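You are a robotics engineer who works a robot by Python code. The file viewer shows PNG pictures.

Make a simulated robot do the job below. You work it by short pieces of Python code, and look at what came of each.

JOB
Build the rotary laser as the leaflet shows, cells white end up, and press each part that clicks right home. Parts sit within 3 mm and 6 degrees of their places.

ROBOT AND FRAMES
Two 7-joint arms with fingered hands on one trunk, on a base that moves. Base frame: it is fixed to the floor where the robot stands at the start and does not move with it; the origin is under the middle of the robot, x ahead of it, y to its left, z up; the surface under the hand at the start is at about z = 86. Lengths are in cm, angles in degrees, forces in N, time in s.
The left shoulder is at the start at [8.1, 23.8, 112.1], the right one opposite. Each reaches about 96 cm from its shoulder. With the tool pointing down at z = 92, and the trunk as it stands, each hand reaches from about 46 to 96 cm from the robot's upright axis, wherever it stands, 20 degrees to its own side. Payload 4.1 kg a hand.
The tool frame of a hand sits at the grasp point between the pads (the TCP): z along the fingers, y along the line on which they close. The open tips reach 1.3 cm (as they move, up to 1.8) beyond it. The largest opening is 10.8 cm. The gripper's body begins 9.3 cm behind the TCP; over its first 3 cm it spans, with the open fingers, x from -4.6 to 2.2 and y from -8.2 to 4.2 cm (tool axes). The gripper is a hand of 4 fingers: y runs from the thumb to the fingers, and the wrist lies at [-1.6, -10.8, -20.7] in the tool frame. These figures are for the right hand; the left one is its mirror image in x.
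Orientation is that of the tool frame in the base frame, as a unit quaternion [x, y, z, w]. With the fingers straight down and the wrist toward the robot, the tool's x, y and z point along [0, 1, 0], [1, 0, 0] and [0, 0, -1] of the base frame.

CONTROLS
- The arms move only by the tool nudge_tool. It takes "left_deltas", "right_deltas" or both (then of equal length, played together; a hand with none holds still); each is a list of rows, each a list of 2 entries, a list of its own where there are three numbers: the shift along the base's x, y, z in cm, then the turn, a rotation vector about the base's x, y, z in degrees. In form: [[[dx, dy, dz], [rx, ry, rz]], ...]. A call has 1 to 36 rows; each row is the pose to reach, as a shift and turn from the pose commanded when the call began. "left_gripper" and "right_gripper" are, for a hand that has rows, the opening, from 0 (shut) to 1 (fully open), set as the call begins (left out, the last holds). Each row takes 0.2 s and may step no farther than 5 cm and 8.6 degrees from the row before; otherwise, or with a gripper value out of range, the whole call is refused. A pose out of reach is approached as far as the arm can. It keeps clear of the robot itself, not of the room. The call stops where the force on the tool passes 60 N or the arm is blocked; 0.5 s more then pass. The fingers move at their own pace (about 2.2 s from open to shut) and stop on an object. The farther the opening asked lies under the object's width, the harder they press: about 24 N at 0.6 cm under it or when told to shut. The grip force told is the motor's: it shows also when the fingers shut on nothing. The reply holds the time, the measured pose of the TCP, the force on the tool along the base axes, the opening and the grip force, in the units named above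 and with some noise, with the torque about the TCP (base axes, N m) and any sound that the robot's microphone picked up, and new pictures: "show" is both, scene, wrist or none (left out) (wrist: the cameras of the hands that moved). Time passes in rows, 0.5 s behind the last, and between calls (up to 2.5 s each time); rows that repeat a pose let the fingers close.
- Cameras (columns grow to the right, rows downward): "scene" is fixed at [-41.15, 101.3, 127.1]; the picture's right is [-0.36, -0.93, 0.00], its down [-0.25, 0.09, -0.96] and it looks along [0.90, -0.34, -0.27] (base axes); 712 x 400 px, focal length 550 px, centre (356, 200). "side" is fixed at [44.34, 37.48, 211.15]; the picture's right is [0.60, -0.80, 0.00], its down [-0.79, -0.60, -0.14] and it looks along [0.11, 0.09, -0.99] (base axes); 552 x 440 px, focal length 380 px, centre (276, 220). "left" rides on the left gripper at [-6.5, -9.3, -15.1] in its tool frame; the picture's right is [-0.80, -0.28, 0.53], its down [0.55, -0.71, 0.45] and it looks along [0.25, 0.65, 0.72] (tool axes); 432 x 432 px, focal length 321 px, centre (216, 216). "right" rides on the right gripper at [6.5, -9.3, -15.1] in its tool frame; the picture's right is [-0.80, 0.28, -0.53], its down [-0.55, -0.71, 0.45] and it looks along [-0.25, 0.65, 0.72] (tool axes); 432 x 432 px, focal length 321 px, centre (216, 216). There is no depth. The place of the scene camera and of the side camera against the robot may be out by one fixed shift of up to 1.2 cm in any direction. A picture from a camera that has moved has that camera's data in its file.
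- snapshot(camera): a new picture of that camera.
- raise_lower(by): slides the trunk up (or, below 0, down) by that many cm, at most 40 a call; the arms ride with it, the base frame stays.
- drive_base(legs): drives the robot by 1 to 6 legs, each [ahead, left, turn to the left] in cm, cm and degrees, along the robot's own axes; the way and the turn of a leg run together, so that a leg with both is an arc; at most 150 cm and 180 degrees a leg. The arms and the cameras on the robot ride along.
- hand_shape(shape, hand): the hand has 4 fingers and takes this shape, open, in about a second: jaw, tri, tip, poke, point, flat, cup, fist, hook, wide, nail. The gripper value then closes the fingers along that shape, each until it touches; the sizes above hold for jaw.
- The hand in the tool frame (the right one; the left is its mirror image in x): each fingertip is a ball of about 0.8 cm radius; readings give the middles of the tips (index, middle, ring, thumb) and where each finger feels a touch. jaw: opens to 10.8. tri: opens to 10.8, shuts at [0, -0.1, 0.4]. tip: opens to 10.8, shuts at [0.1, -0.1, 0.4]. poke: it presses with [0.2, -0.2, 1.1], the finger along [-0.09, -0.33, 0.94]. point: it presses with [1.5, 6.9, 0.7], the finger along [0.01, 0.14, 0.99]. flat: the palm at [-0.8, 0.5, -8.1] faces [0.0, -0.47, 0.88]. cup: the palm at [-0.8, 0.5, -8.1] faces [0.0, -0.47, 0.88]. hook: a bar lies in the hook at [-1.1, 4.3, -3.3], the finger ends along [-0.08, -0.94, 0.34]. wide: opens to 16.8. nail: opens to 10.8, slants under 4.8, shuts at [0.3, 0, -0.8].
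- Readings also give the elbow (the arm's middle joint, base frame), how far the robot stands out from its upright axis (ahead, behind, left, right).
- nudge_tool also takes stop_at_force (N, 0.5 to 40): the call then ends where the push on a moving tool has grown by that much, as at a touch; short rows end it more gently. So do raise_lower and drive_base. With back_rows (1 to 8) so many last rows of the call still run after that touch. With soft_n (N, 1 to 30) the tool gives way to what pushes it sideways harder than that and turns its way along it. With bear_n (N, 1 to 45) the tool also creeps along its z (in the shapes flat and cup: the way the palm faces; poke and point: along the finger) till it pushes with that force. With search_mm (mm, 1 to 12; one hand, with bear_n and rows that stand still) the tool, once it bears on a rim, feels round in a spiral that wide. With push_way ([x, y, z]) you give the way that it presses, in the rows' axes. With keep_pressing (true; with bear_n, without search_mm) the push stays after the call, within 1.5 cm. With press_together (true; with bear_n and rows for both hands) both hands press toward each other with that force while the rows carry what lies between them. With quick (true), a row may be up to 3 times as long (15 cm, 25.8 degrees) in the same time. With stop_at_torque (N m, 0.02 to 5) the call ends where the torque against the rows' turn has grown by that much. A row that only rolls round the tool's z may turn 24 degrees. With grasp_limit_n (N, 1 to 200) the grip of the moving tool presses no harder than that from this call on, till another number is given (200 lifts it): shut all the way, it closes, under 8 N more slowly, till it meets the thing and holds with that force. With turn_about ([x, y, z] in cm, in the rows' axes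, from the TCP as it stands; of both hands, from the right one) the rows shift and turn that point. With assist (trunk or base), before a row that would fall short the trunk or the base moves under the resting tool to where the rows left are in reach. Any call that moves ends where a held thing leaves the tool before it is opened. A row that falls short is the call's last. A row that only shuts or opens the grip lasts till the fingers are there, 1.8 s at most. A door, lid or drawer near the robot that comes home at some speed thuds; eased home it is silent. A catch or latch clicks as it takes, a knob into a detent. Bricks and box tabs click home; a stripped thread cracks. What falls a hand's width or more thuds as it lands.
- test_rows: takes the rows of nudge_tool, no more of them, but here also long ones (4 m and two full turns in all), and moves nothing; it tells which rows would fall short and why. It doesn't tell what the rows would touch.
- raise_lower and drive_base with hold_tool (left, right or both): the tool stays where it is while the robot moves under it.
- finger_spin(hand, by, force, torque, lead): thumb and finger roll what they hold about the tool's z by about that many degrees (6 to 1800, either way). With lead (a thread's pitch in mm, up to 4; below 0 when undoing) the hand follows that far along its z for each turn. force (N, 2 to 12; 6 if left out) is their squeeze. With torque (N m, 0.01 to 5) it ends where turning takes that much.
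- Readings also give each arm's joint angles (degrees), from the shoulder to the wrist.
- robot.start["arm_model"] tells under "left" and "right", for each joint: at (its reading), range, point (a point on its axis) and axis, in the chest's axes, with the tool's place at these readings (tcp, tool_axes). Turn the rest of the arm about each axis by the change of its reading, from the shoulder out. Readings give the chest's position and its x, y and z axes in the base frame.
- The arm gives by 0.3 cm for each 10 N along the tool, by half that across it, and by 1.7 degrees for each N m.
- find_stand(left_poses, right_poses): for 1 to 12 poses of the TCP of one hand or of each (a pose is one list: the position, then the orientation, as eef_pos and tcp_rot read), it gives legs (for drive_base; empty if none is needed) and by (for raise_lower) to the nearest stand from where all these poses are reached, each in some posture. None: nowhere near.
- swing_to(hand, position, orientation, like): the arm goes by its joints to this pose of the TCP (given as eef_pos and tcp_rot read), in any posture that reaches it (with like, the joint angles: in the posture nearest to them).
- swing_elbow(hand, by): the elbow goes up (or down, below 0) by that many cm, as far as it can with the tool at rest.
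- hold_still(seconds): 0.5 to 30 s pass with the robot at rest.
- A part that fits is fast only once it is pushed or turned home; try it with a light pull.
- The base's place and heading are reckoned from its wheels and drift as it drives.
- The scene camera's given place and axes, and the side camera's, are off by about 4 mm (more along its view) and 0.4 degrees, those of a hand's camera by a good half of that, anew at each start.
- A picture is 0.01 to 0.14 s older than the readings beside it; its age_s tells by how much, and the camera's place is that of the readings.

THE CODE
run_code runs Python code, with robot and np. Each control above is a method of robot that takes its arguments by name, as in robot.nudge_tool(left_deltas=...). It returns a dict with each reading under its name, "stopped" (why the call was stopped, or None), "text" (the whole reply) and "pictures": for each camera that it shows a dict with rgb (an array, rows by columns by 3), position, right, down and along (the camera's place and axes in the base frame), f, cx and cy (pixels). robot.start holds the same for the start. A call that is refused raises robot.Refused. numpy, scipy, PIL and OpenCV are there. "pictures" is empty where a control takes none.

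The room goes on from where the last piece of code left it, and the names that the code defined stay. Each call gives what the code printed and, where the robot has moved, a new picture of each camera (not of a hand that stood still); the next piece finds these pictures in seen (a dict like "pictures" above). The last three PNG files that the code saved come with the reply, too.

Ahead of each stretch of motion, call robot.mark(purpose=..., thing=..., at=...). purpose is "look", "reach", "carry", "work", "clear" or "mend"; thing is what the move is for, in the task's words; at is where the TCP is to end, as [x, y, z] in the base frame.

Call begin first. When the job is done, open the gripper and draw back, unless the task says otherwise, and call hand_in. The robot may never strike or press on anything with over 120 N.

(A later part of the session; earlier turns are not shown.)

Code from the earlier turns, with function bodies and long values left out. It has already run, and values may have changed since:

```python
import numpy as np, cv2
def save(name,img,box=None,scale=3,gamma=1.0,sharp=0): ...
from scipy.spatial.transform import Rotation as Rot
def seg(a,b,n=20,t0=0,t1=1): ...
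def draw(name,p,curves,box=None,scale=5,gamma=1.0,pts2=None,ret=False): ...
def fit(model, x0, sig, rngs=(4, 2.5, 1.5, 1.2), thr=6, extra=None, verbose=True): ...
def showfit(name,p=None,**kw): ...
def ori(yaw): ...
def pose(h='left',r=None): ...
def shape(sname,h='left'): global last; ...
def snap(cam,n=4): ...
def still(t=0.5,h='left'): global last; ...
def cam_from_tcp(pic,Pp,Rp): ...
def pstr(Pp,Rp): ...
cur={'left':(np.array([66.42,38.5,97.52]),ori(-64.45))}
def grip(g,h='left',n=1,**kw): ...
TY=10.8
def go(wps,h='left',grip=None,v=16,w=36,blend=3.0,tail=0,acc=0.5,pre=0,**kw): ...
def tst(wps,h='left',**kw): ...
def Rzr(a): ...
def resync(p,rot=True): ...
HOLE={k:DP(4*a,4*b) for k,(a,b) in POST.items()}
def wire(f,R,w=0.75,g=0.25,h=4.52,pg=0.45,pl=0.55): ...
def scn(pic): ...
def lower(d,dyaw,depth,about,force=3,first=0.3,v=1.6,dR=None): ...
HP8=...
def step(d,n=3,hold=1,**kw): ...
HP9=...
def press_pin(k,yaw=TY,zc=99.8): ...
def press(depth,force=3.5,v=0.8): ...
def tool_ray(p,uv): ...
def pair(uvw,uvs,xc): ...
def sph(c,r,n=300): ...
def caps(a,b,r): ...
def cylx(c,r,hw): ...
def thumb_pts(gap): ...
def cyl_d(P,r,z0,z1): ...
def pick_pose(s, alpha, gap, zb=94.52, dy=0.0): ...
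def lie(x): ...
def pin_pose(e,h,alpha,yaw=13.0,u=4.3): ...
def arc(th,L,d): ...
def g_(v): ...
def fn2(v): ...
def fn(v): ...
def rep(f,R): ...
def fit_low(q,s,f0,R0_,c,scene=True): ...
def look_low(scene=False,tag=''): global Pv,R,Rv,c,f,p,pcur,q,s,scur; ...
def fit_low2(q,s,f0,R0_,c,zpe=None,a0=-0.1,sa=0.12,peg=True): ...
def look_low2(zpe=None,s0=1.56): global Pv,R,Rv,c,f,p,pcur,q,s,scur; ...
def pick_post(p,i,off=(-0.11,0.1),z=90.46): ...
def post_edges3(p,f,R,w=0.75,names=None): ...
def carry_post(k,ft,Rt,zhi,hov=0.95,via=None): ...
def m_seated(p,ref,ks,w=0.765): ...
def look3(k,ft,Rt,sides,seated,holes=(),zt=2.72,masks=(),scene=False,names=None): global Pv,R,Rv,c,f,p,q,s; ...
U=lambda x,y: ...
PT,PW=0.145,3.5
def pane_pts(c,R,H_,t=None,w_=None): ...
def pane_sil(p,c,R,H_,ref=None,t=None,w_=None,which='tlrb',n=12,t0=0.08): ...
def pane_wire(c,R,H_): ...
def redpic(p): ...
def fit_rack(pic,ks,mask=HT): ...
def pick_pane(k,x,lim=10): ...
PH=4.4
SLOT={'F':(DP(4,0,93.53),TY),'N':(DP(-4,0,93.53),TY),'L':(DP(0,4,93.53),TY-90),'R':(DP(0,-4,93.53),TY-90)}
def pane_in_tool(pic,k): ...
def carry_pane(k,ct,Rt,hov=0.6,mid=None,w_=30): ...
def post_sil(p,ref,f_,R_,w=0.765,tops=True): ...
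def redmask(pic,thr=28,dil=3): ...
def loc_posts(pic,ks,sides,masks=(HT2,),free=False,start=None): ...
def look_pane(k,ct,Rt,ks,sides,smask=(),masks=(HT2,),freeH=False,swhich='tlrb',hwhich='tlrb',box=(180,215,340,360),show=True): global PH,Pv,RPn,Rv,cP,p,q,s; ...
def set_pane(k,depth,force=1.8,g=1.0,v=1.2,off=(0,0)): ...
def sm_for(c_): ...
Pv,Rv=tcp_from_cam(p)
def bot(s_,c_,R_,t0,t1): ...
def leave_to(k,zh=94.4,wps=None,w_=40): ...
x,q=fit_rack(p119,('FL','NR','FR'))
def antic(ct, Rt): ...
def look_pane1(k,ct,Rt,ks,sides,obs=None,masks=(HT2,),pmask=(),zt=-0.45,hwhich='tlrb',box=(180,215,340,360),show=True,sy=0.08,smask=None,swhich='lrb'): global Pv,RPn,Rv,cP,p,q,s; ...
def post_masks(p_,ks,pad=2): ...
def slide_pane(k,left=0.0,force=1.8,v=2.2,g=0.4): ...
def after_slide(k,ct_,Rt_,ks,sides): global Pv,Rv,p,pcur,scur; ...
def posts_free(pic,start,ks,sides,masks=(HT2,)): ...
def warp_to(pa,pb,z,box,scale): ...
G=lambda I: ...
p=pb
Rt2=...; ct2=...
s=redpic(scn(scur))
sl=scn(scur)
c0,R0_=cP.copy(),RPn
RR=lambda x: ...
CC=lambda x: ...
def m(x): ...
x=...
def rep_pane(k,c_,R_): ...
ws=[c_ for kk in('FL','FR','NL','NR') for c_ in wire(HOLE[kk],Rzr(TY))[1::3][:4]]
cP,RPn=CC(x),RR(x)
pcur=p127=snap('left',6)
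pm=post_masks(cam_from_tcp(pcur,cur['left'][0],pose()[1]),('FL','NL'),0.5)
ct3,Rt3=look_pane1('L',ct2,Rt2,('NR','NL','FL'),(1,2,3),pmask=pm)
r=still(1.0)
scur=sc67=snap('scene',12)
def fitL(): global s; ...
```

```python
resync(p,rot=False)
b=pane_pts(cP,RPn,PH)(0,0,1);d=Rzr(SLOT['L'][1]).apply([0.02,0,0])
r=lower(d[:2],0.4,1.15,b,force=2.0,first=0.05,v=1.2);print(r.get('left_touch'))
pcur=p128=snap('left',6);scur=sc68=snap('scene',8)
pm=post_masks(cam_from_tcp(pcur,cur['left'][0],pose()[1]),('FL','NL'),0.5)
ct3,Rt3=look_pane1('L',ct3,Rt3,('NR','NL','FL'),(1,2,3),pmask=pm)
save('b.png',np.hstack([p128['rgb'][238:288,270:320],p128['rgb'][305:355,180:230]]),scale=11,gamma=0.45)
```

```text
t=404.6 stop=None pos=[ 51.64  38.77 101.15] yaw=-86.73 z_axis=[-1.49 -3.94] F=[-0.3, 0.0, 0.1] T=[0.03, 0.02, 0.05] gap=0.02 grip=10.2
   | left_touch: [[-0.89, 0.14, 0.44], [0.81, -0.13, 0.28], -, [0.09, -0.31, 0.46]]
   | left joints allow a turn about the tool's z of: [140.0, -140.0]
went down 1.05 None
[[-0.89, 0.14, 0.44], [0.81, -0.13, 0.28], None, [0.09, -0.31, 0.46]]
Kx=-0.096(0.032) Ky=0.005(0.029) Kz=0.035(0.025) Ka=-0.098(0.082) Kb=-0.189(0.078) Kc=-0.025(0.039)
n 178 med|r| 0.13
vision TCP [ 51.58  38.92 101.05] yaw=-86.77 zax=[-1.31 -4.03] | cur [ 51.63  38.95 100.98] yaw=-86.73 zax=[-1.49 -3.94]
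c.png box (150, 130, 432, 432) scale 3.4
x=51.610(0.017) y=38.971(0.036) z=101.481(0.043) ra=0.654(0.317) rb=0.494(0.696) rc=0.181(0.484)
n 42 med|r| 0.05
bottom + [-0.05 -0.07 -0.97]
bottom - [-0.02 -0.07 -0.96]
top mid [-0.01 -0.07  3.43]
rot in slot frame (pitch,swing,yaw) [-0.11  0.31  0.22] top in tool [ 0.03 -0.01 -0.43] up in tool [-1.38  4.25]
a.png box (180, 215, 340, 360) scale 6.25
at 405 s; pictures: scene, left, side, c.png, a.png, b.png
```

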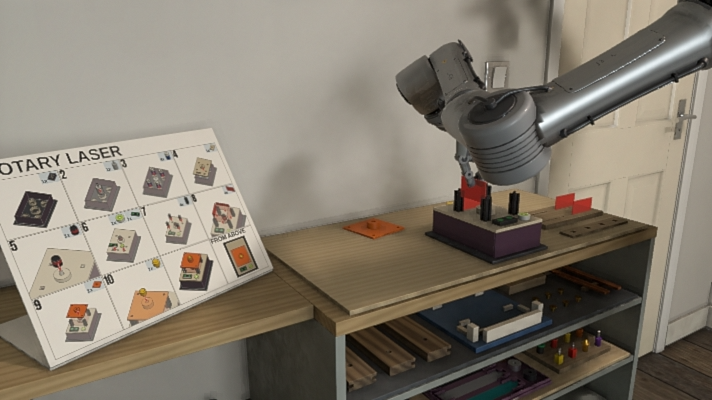

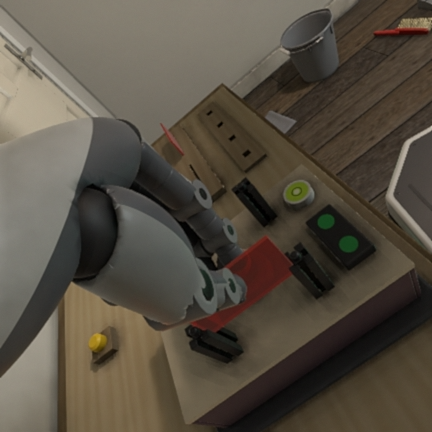

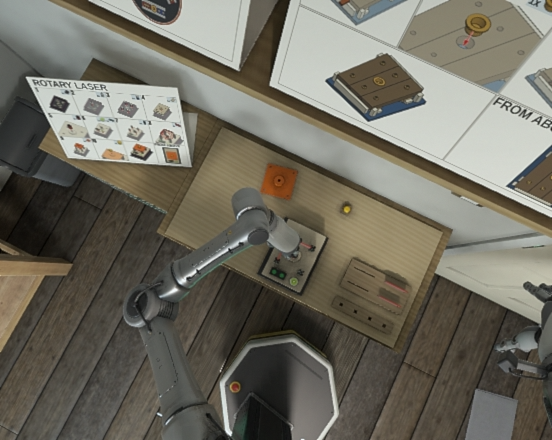

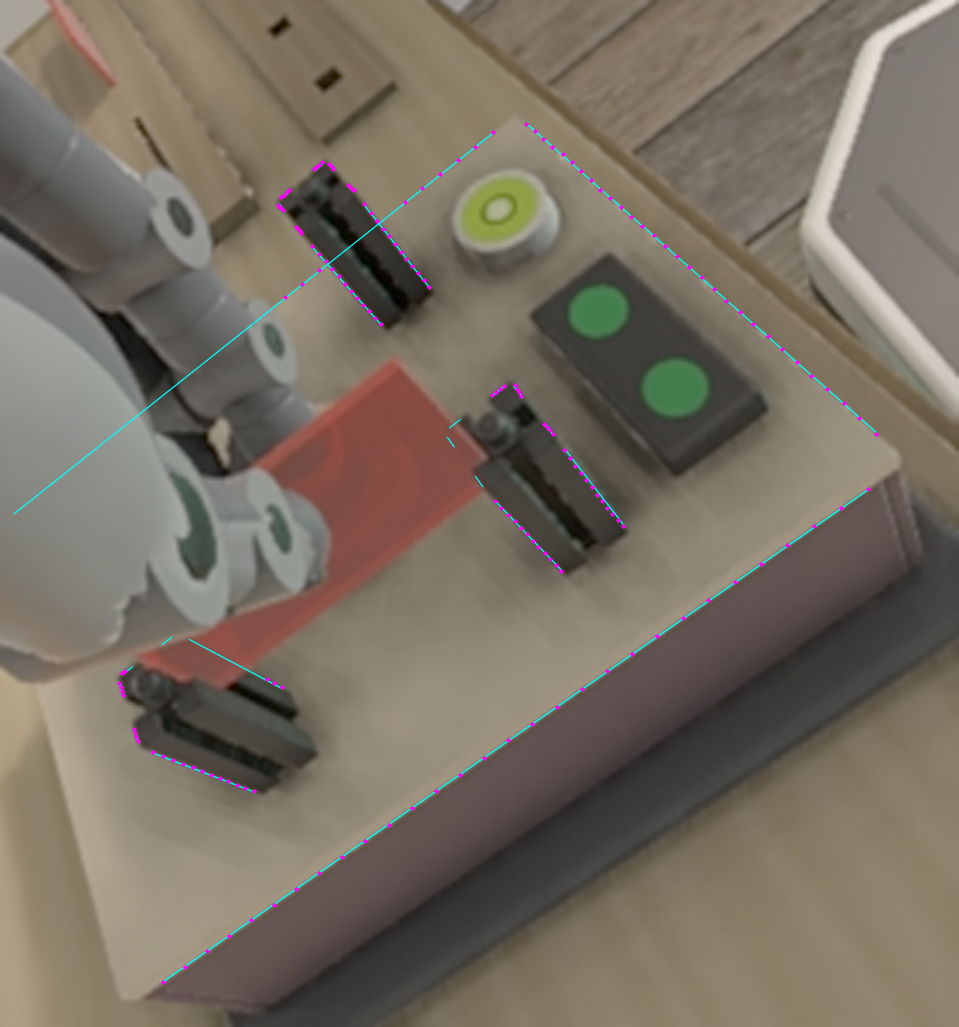

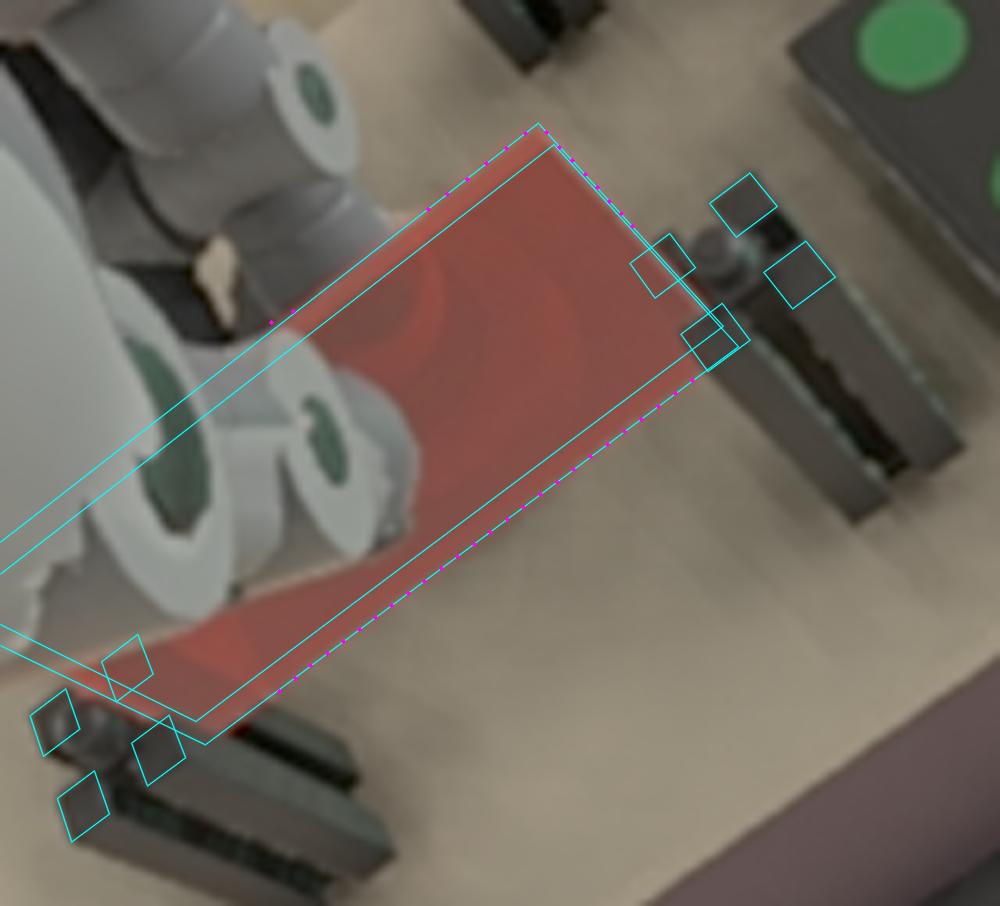

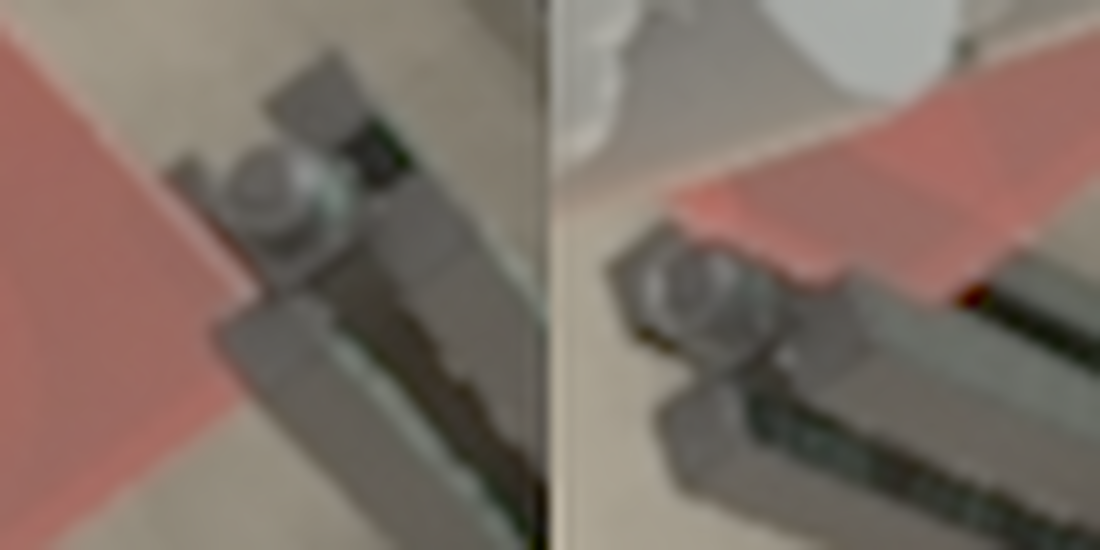

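```python
resync(p,rot=False)
robot.mark(purpose="clear",thing="red pane",at=[float(t) for t in cur['left'][0]])
r=grip(0.9,n=1);print(r.get('heard'))
pcur=p129=snap('left',6);scur=sc69=snap('scene',8)
p,_=loc_posts(pcur,('NR','NL','FL'),(1,2,3))
pw=pane_wire(SLOT['L'][0]+[0,0,PH],Rzr(SLOT['L'][1]),PH)
draw('a.png',p,pw+ws,box=(160,220,350,380),scale=5.5,gamma=0.6)
draw('b.png',scn(scur),pw+ws,box=(450,178,525,226),scale=14,gamma=0.7)
```

```text
t=406.1 stop=None pos=[ 51.65  38.77 101.15] yaw=-86.73 z_axis=[-1.49 -3.94] F=[0.7, -0.2, 0.4] T=[0.0, 0.02, 0.0] gap=0.9 grip=0.1
   | left_mean force: [0.05, -0.16, -0.11]
   | left joints allow a turn about the tool's z of: [140.0, -140.0]
[[-1.07, 1.2, 0.43], [0.9, 1.21, 0.39], [2.7, -0.81, -6.09], [0.02, -1.23, 0.3]] []
None
Kx=-0.013(0.034) Ky=0.051(0.028) Kz=-0.054(0.024) Ka=-0.160(0.079) Kb=-0.156(0.079) Kc=-0.066(0.041)
n 168 med|r| 0.12
vision TCP [ 51.59  38.93 101.04] yaw=-86.81 zax=[-1.34 -4.1 ] | cur [ 51.58  38.92 101.05] yaw=-86.73 zax=[-1.49 -3.94]
a.png box (160, 220, 350, 380) scale 5.5
b.png box (450, 178, 525, 226) scale 14
at 406 s; pictures: scene, left, side, a.png, b.png
```

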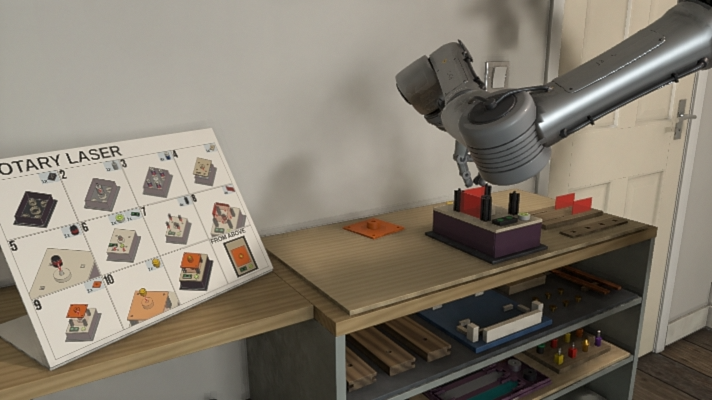

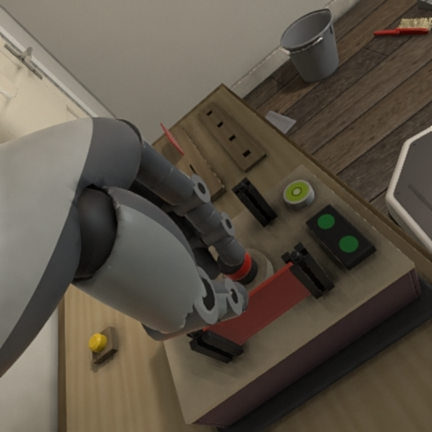

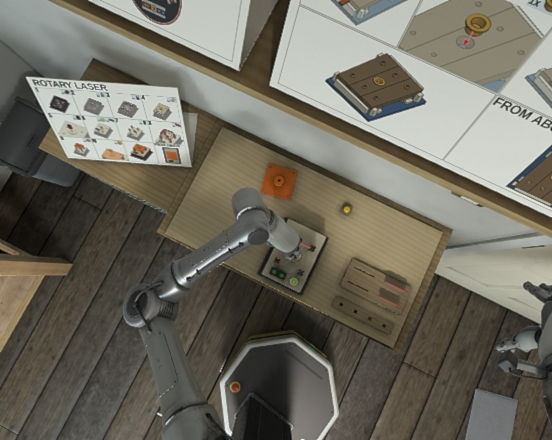

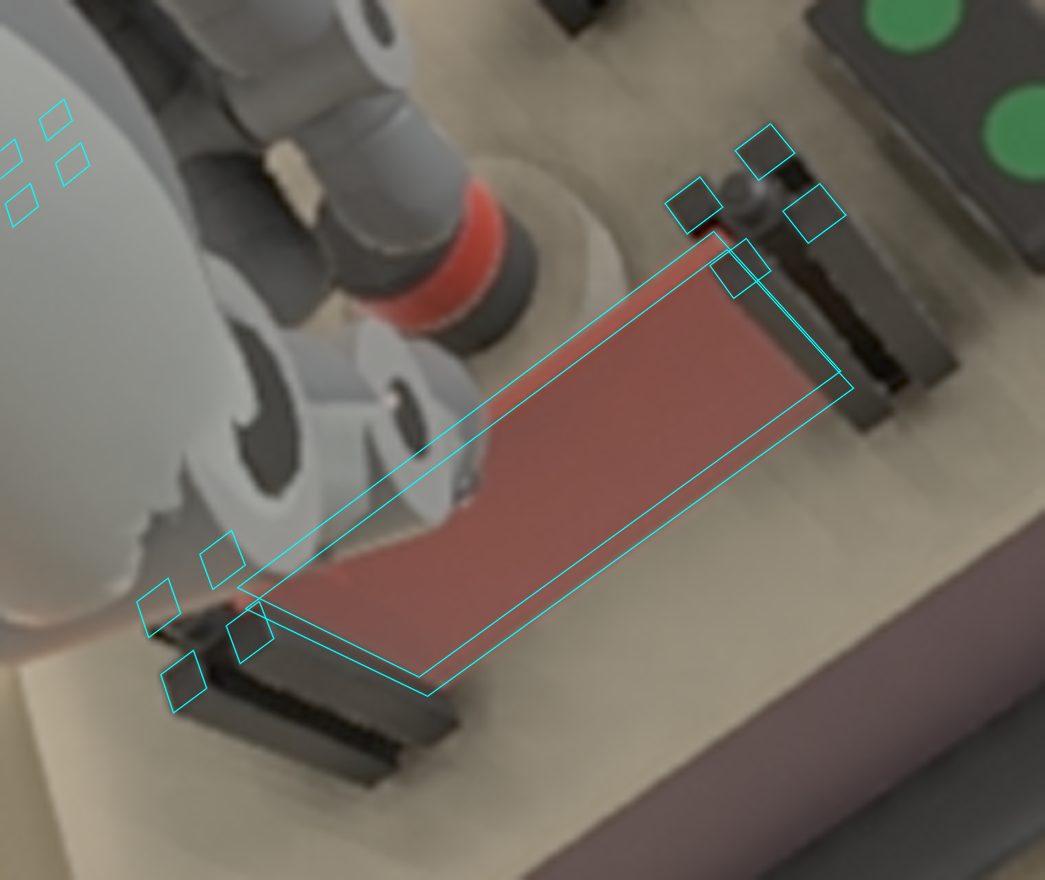

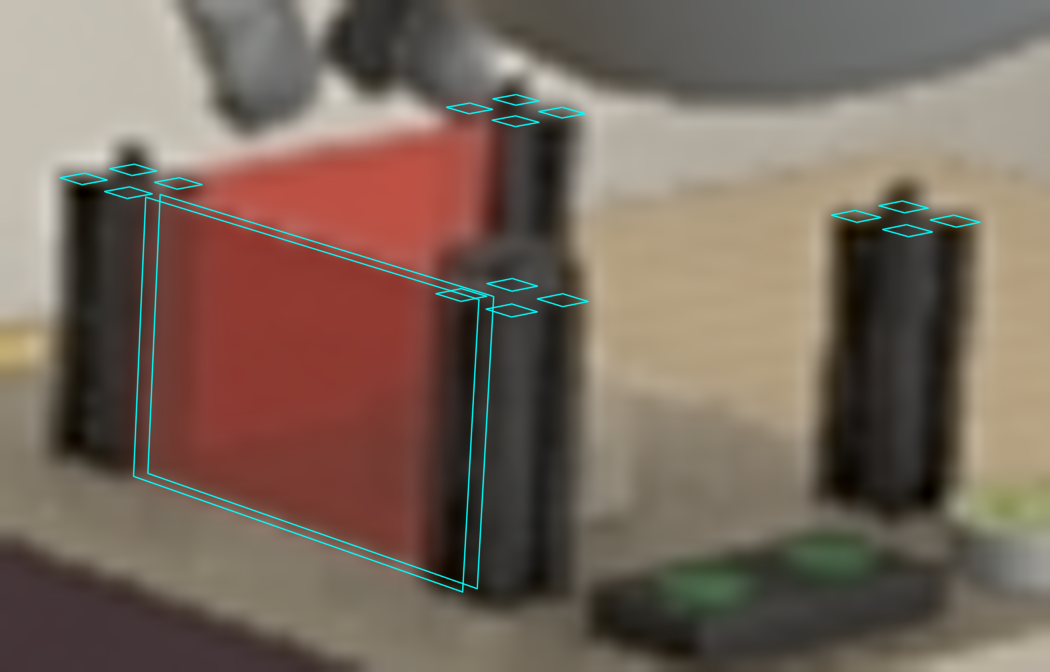

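```python
def post_pinch(k,s_,alpha,off=(-0.13,0.09),yaw=TY):
    R_=Rot.from_rotvec(-np.radians(alpha)*Rzr(yaw).apply([1,0,0]))*ori(yaw)
    return HOLE[k]+[0,0,s_]-R_.apply([off[0],off[1],0.37]),R_
Pg,Rg_=post_pinch('FR',2.6,-22);print(pstr(Pg,Rg_))
Pc=cur['left'][0]
wp=[((Pc[0]+1,Pc[1]-2,102.3),ori(-60)),((Pg[0],Pg[1],102.0),Rg_),(Pg+[0,0,3.3],None)]
tst(wp+[(Pg,None)])
robot.mark(purpose="mend",thing="loose post",at=[float(t) for t in Pg])
shape('tip')
r=go(wp,grip=2.7,v=12,w=38,blend=1.5,acc=0.5,tail=1);print(r.get('heard'),r.get('left_touch'),r['left_elbow'])
pcur=p130=snap('left',6);scur=sc70=snap('scene',8)
p,x=loc_posts(pcur,('FR','FL','NR'),(0,1,3),masks=(HP9[:4]+[(195,185),(232,240),(232,262),(215,270),(240,290),(254,305),(250,325),(215,338),(150,352),(135,330),(70,292),(0,375)],),free=True)
showfit('c.png',box=(60,130,432,432),scale=2.9,gamma=0.6)
```

```text
[57.02 31.83 96.52] yaw=10.80 zax=[-4.02 21.08]
17 every row is in reach
t=407.1 stop=None pos=[ 51.64  38.77 101.15] yaw=-86.73 z_axis=[-1.49 -3.94] F=[-0.5, -0.3, 0.0] T=[0.0, -0.01, -0.03] gap=10.19 grip=0.1
[[-0.14, 6.23, 0.32], [1.04, -0.51, -4.7], [2.7, -0.8, -5.97], [0.71, -5.96, 0.19]]
t=411.2 stop=None pos=[57.26 31.55 99.73] yaw=10.90 z_axis=[-4.01 21.11] F=[0.4, -0.8, 0.4] T=[0.01, 0.01, 0.0] gap=2.48 grip=0.0
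   | left joints allow a turn about the tool's z of: [260.0, -90.0]
None None [23.86, 42.85, 105.34]
Kx=-0.066(0.060) Ky=-0.246(0.046) Kz=-0.068(0.062) Ka=-0.016(0.155) Kb=-0.117(0.114) Kc=-0.234(0.083) FRu=0.057(0.020) FRv=0.025(0.021) FRw=-0.284(0.905) FLu=0.000(0.050) FLv=0.016(0.040) FLw=-0.107(1.475) NRu=0.066(0.030) NRv=0.016(0.026) NRw=1.490(0.456)
n 96 med|r| 0.04
vision TCP [57.03 31.55 99.76] yaw=10.67 zax=[-3.82 21.11] | cur [57.02 31.83 99.82] yaw=10.90 zax=[-4.01 21.11]
c.png box (60, 130, 432, 432) scale 2.9
at 411 s; pictures: scene, left, side, c.png
```

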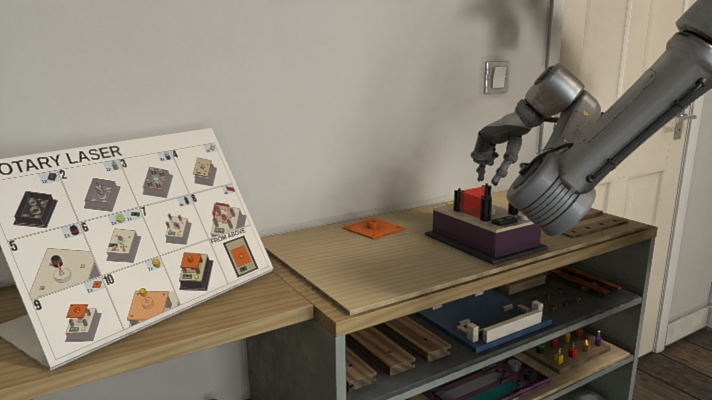

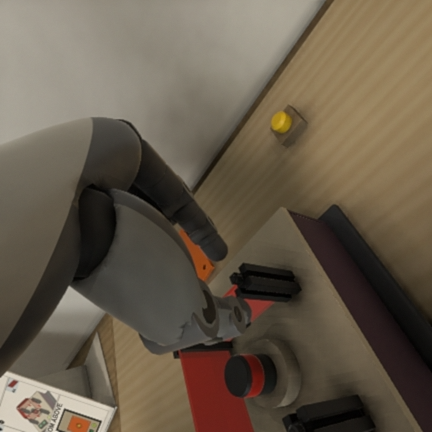

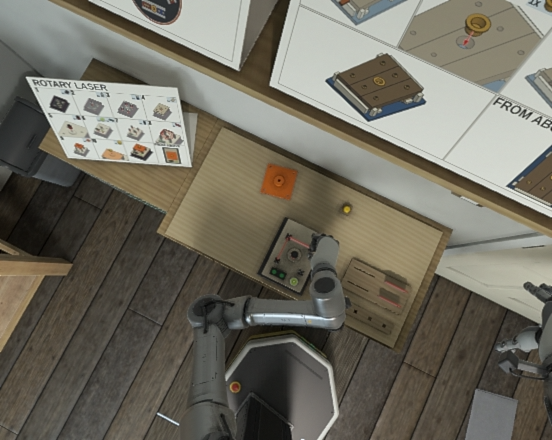

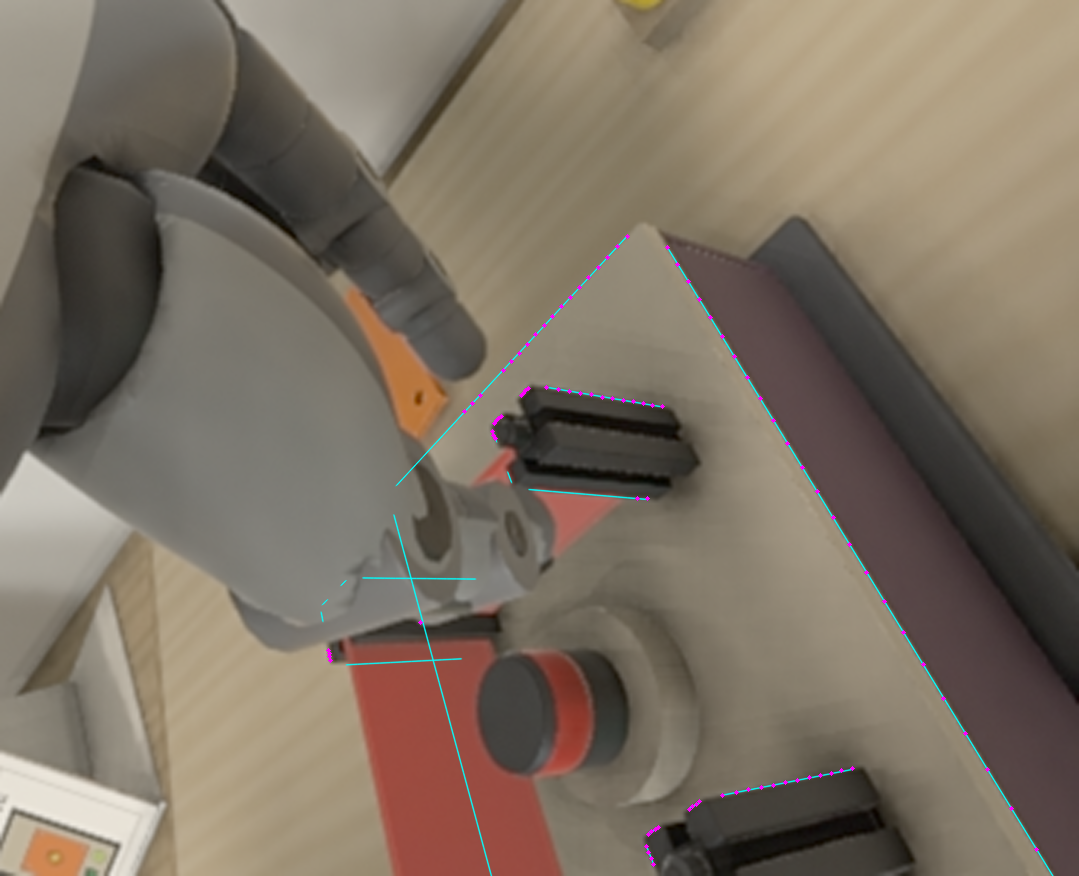

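```python
import inspect
pa = snap('left'); sa = snap('scene')
save('a1.png', pa['rgb'], None, 2)
save('a2.png', sa['rgb'], (300,130,480,300), 5)
```

```text
<lambda> (k)
at 411 s; pictures: a1.png, a2.png
```

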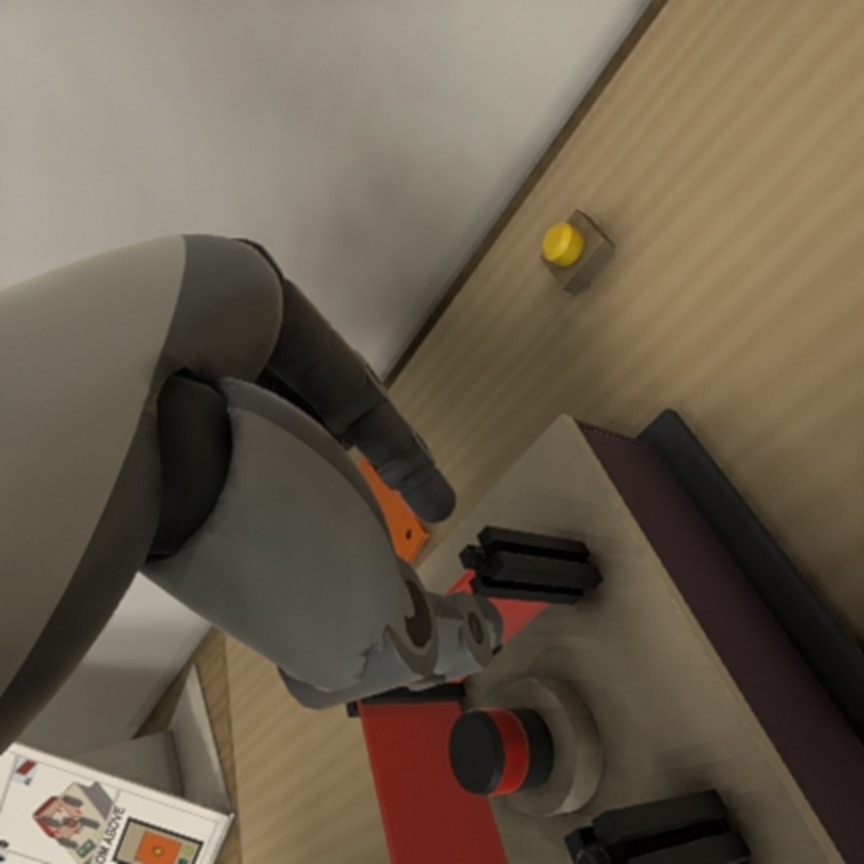

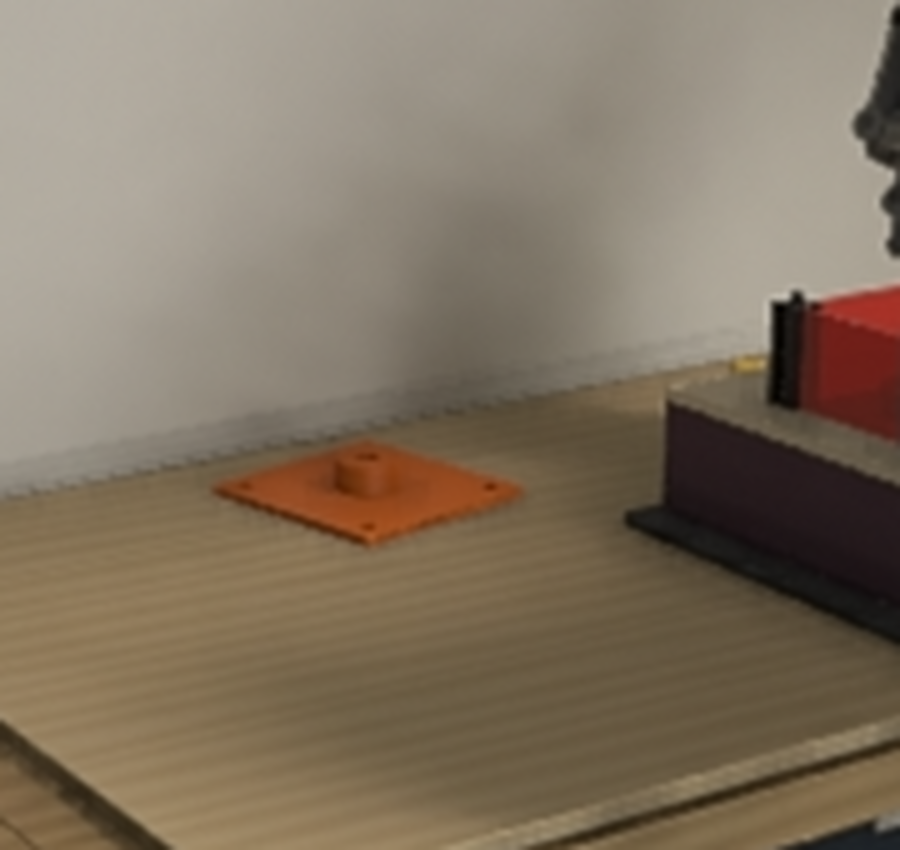

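```python
resync(p,rot=False)
cur['left']=(cur['left'][0]-Rzr(TY).apply([0.04,0.01,0]),cur['left'][1])
robot.mark(purpose="mend",thing="far right post",at=[float(t) for t in Pg])
r=go([(Pg+[0,0,2.6],None),(Pg,None)],v=2.5,blend=0.3,acc=0.4,tail=1,stop_at_force=2.5)
print(r.get('heard'),r.get('left_touch'),r['stopped'])
pcur=snap('left');scur=snap('scene')
save('a1.png',pcur['rgb'],(120,150,380,410),4,0.6)
print(r['left_fingertips'])
```

```text
t=413.5 stop=None pos=[57.18 31.93 96.44] yaw=10.93 z_axis=[-4.17 21.09] F=[-0.8, 0.0, 0.3] T=[0.01, 0.01, -0.03] gap=2.48 grip=0.1
   | left joints allow a turn about the tool's z of: [260.0, -100.0]
None None None
[[-0.02, 2.09, 0.47], [0.98, -0.45, -5.13], [2.7, -0.8, -5.97], [0.08, -2.19, 0.27]]
at 414 s; pictures: scene, left, side, a1.png
```

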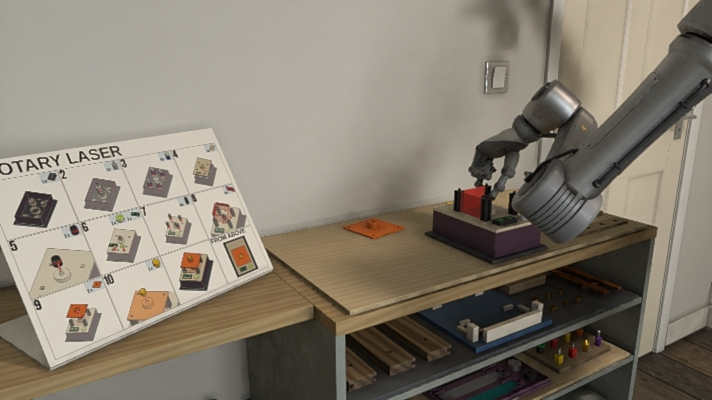

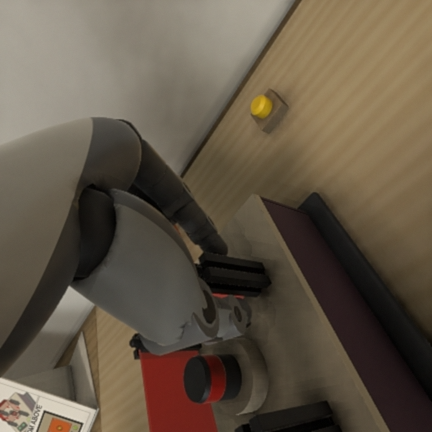

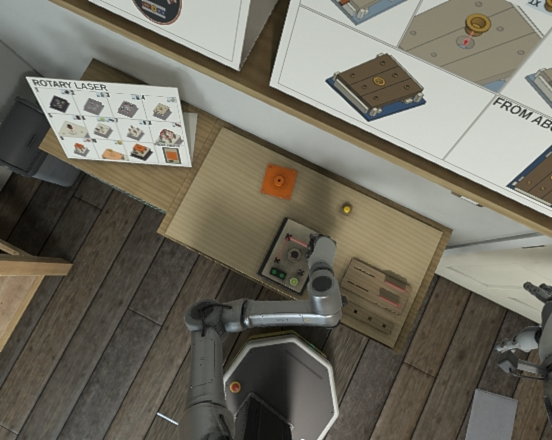

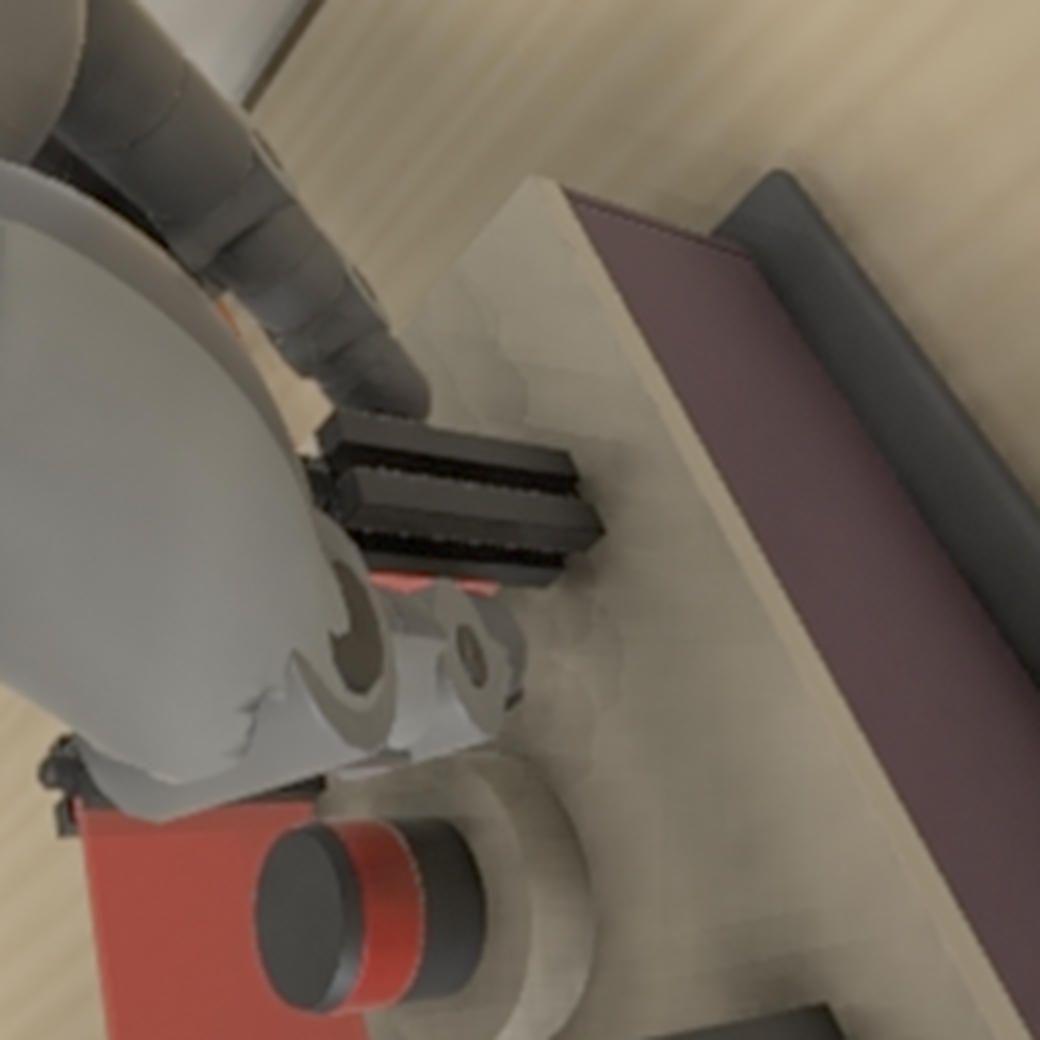

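```python
print(HP8,HP9)
HPa=[(0,140),(95,115),(135,118),(150,140),(190,180),(215,225),(230,245),(228,257),(200,252),(195,265),(215,292),(240,293),(254,305),(253,328),(222,345),(165,358),(140,352),(75,295),(0,375)]
p,x=loc_posts(pcur,('FR',),(0,3),masks=(HPa,),free=True)
showfit('c.png',box=(150,150,432,432),scale=3.6,gamma=0.6)
```

```text
[(0, 140), (95, 115), (135, 122), (146, 138), (195, 185), (236, 260), (272, 290), (272, 310), (244, 316), (215, 325), (150, 345), (135, 325), (70, 292), (0, 375)] [(0, 140), (95, 115), (135, 122), (146, 138), (195, 185), (236, 260), (272, 290), (272, 312), (244, 320), (215, 332), (150, 350), (135, 330), (70, 292), (0, 375)]
Kx=-0.031(0.098) Ky=0.093(0.069) Kz=-0.031(0.079) Ka=0.101(0.194) Kb=-0.126(0.168) Kc=-0.164(0.108) FRu=0.059(0.031) FRv=0.015(0.033) FRw=0.503(1.432)
n 43 med|r| 0.07
vision TCP [57.05 31.92 96.53] yaw=10.77 zax=[-3.99 21.2 ] | cur [57.02 31.83 96.52] yaw=10.93 zax=[-4.17 21.09]
c.png box (150, 150, 432, 432) scale 3.6
at 414 s; pictures: c.png
```

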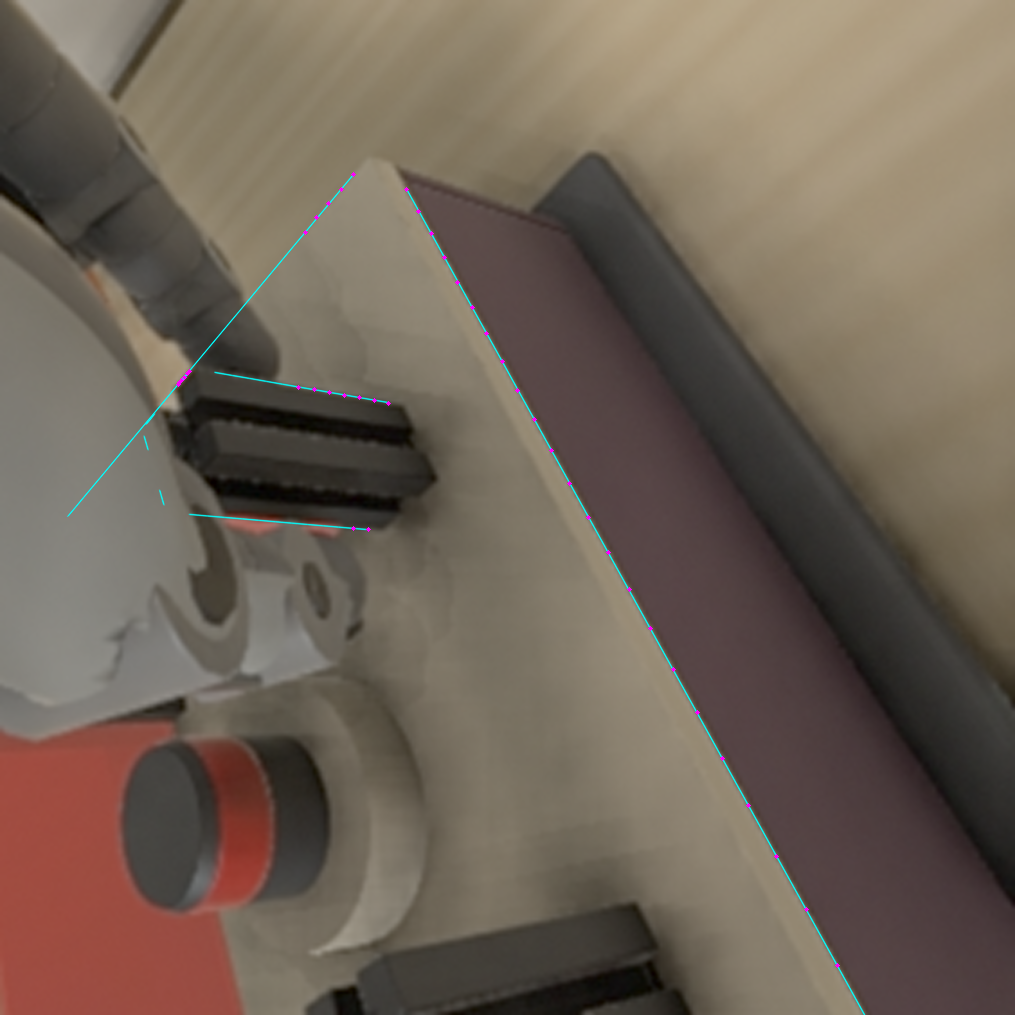

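```python
r=grip(0.0,n=2,grasp_limit_n=3.5);print(r.get('heard'))
r0=still(0.6)
pcur0=snap('left')
save('a1.png',pcur0['rgb'],(170,210,310,350),7,0.6)
```

```text
t=414.9 stop=None pos=[57.19 31.92 96.44] yaw=10.93 z_axis=[-4.17 21.09] F=[0.6, -0.4, 0.3] T=[0.0, 0.01, -0.01] gap=0.99 grip=4.2
   | left_mean force: [0.29, 0.09, -0.01]
   | left_touch: [[-0.12, 0.82, 0.46], -, -, [-0.04, -0.83, 0.31]]
   | left joints allow a turn about the tool's z of: [260.0, -100.0]
[[-0.1, 1.22, 0.43], [0.93, -0.4, -5.75], [2.7, -0.76, -6.57], [0.04, -1.5, 0.28]] [('left_touch', [[-0.12, 0.82, 0.46], None, None, [-0.04, -0.83, 0.31]])]
None
t=415.6 stop=None pos=[57.19 31.93 96.44] yaw=10.93 z_axis=[-4.17 21.09] F=[0.2, 0.3, -0.4] T=[0.01, -0.01, 0.06] gap=0.99 grip=3.4
   | left_mean force: [0.23, 0.12, 0.33]
   | left_touch: [[-0.15, 0.84, 0.49], -, -, [0.02, -0.74, 0.24]]
at 416 s; pictures: scene, left, side, a1.png
```

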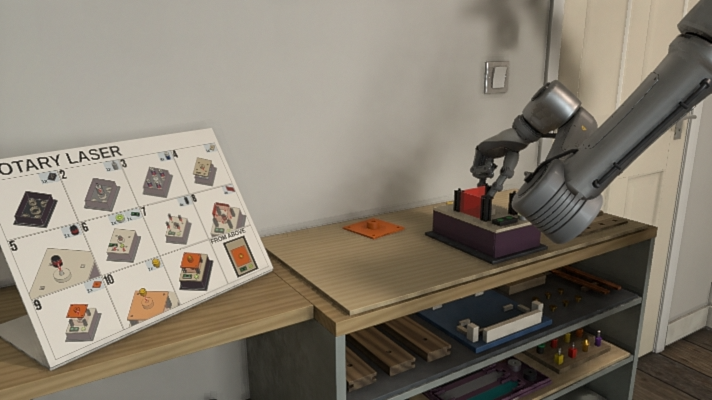

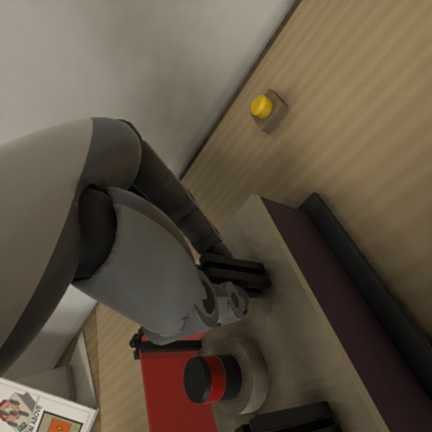

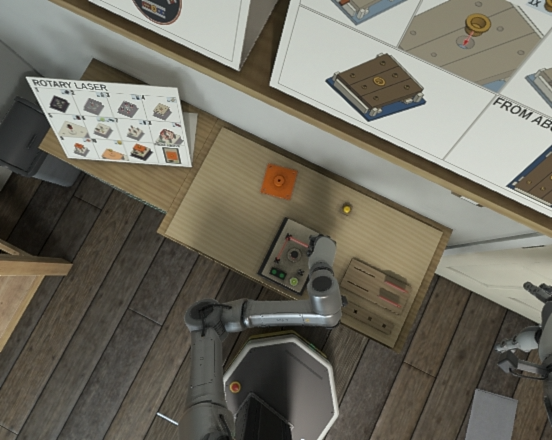

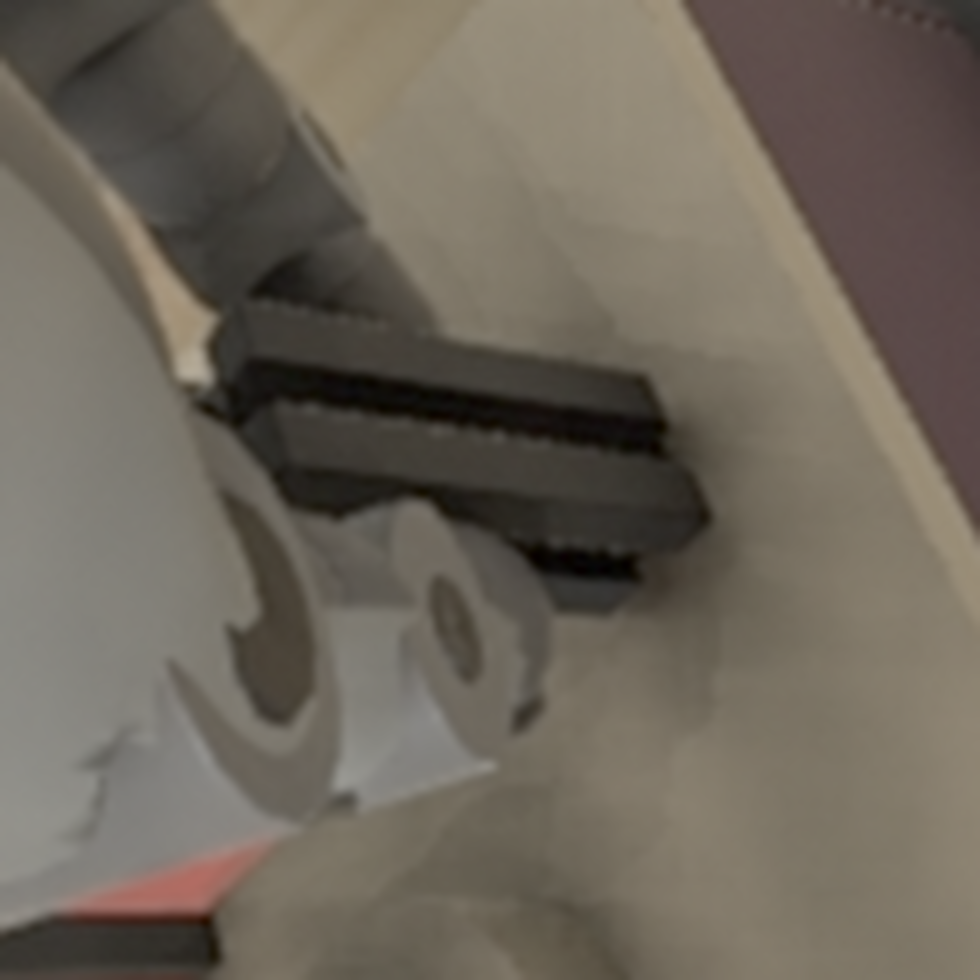

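```python
robot.mark(purpose="mend",thing="far right post",at=[float(t) for t in Pg+[0,0,0.35]])
r=step([0,0,0.35],n=4,hold=3,stop_at_force=2.2)
pcur=snap('left')
a=np.hstack([pcur0['rgb'][230:320,190:290],pcur['rgb'][230:320,190:290]])
save('a1.png',a,None,6,0.6)
```

```text
t=417.1 stop=None pos=[57.14 32.01 96.88] yaw=10.93 z_axis=[-4.17 21.09] F=[-0.5, 0.7, -0.3] T=[0.01, 0.01, -0.01] gap=0.98 grip=3.7
   | left_mean force: [0.01, 0.23, -0.7]
   | left_touch: [[-0.07, 0.81, 0.49], -, -, [-0.05, -0.8, 0.33]]
   | left joints allow a turn about the tool's z of: [260.0, -90.0]
   heard None
at 417 s; pictures: scene, left, side, a1.png
```

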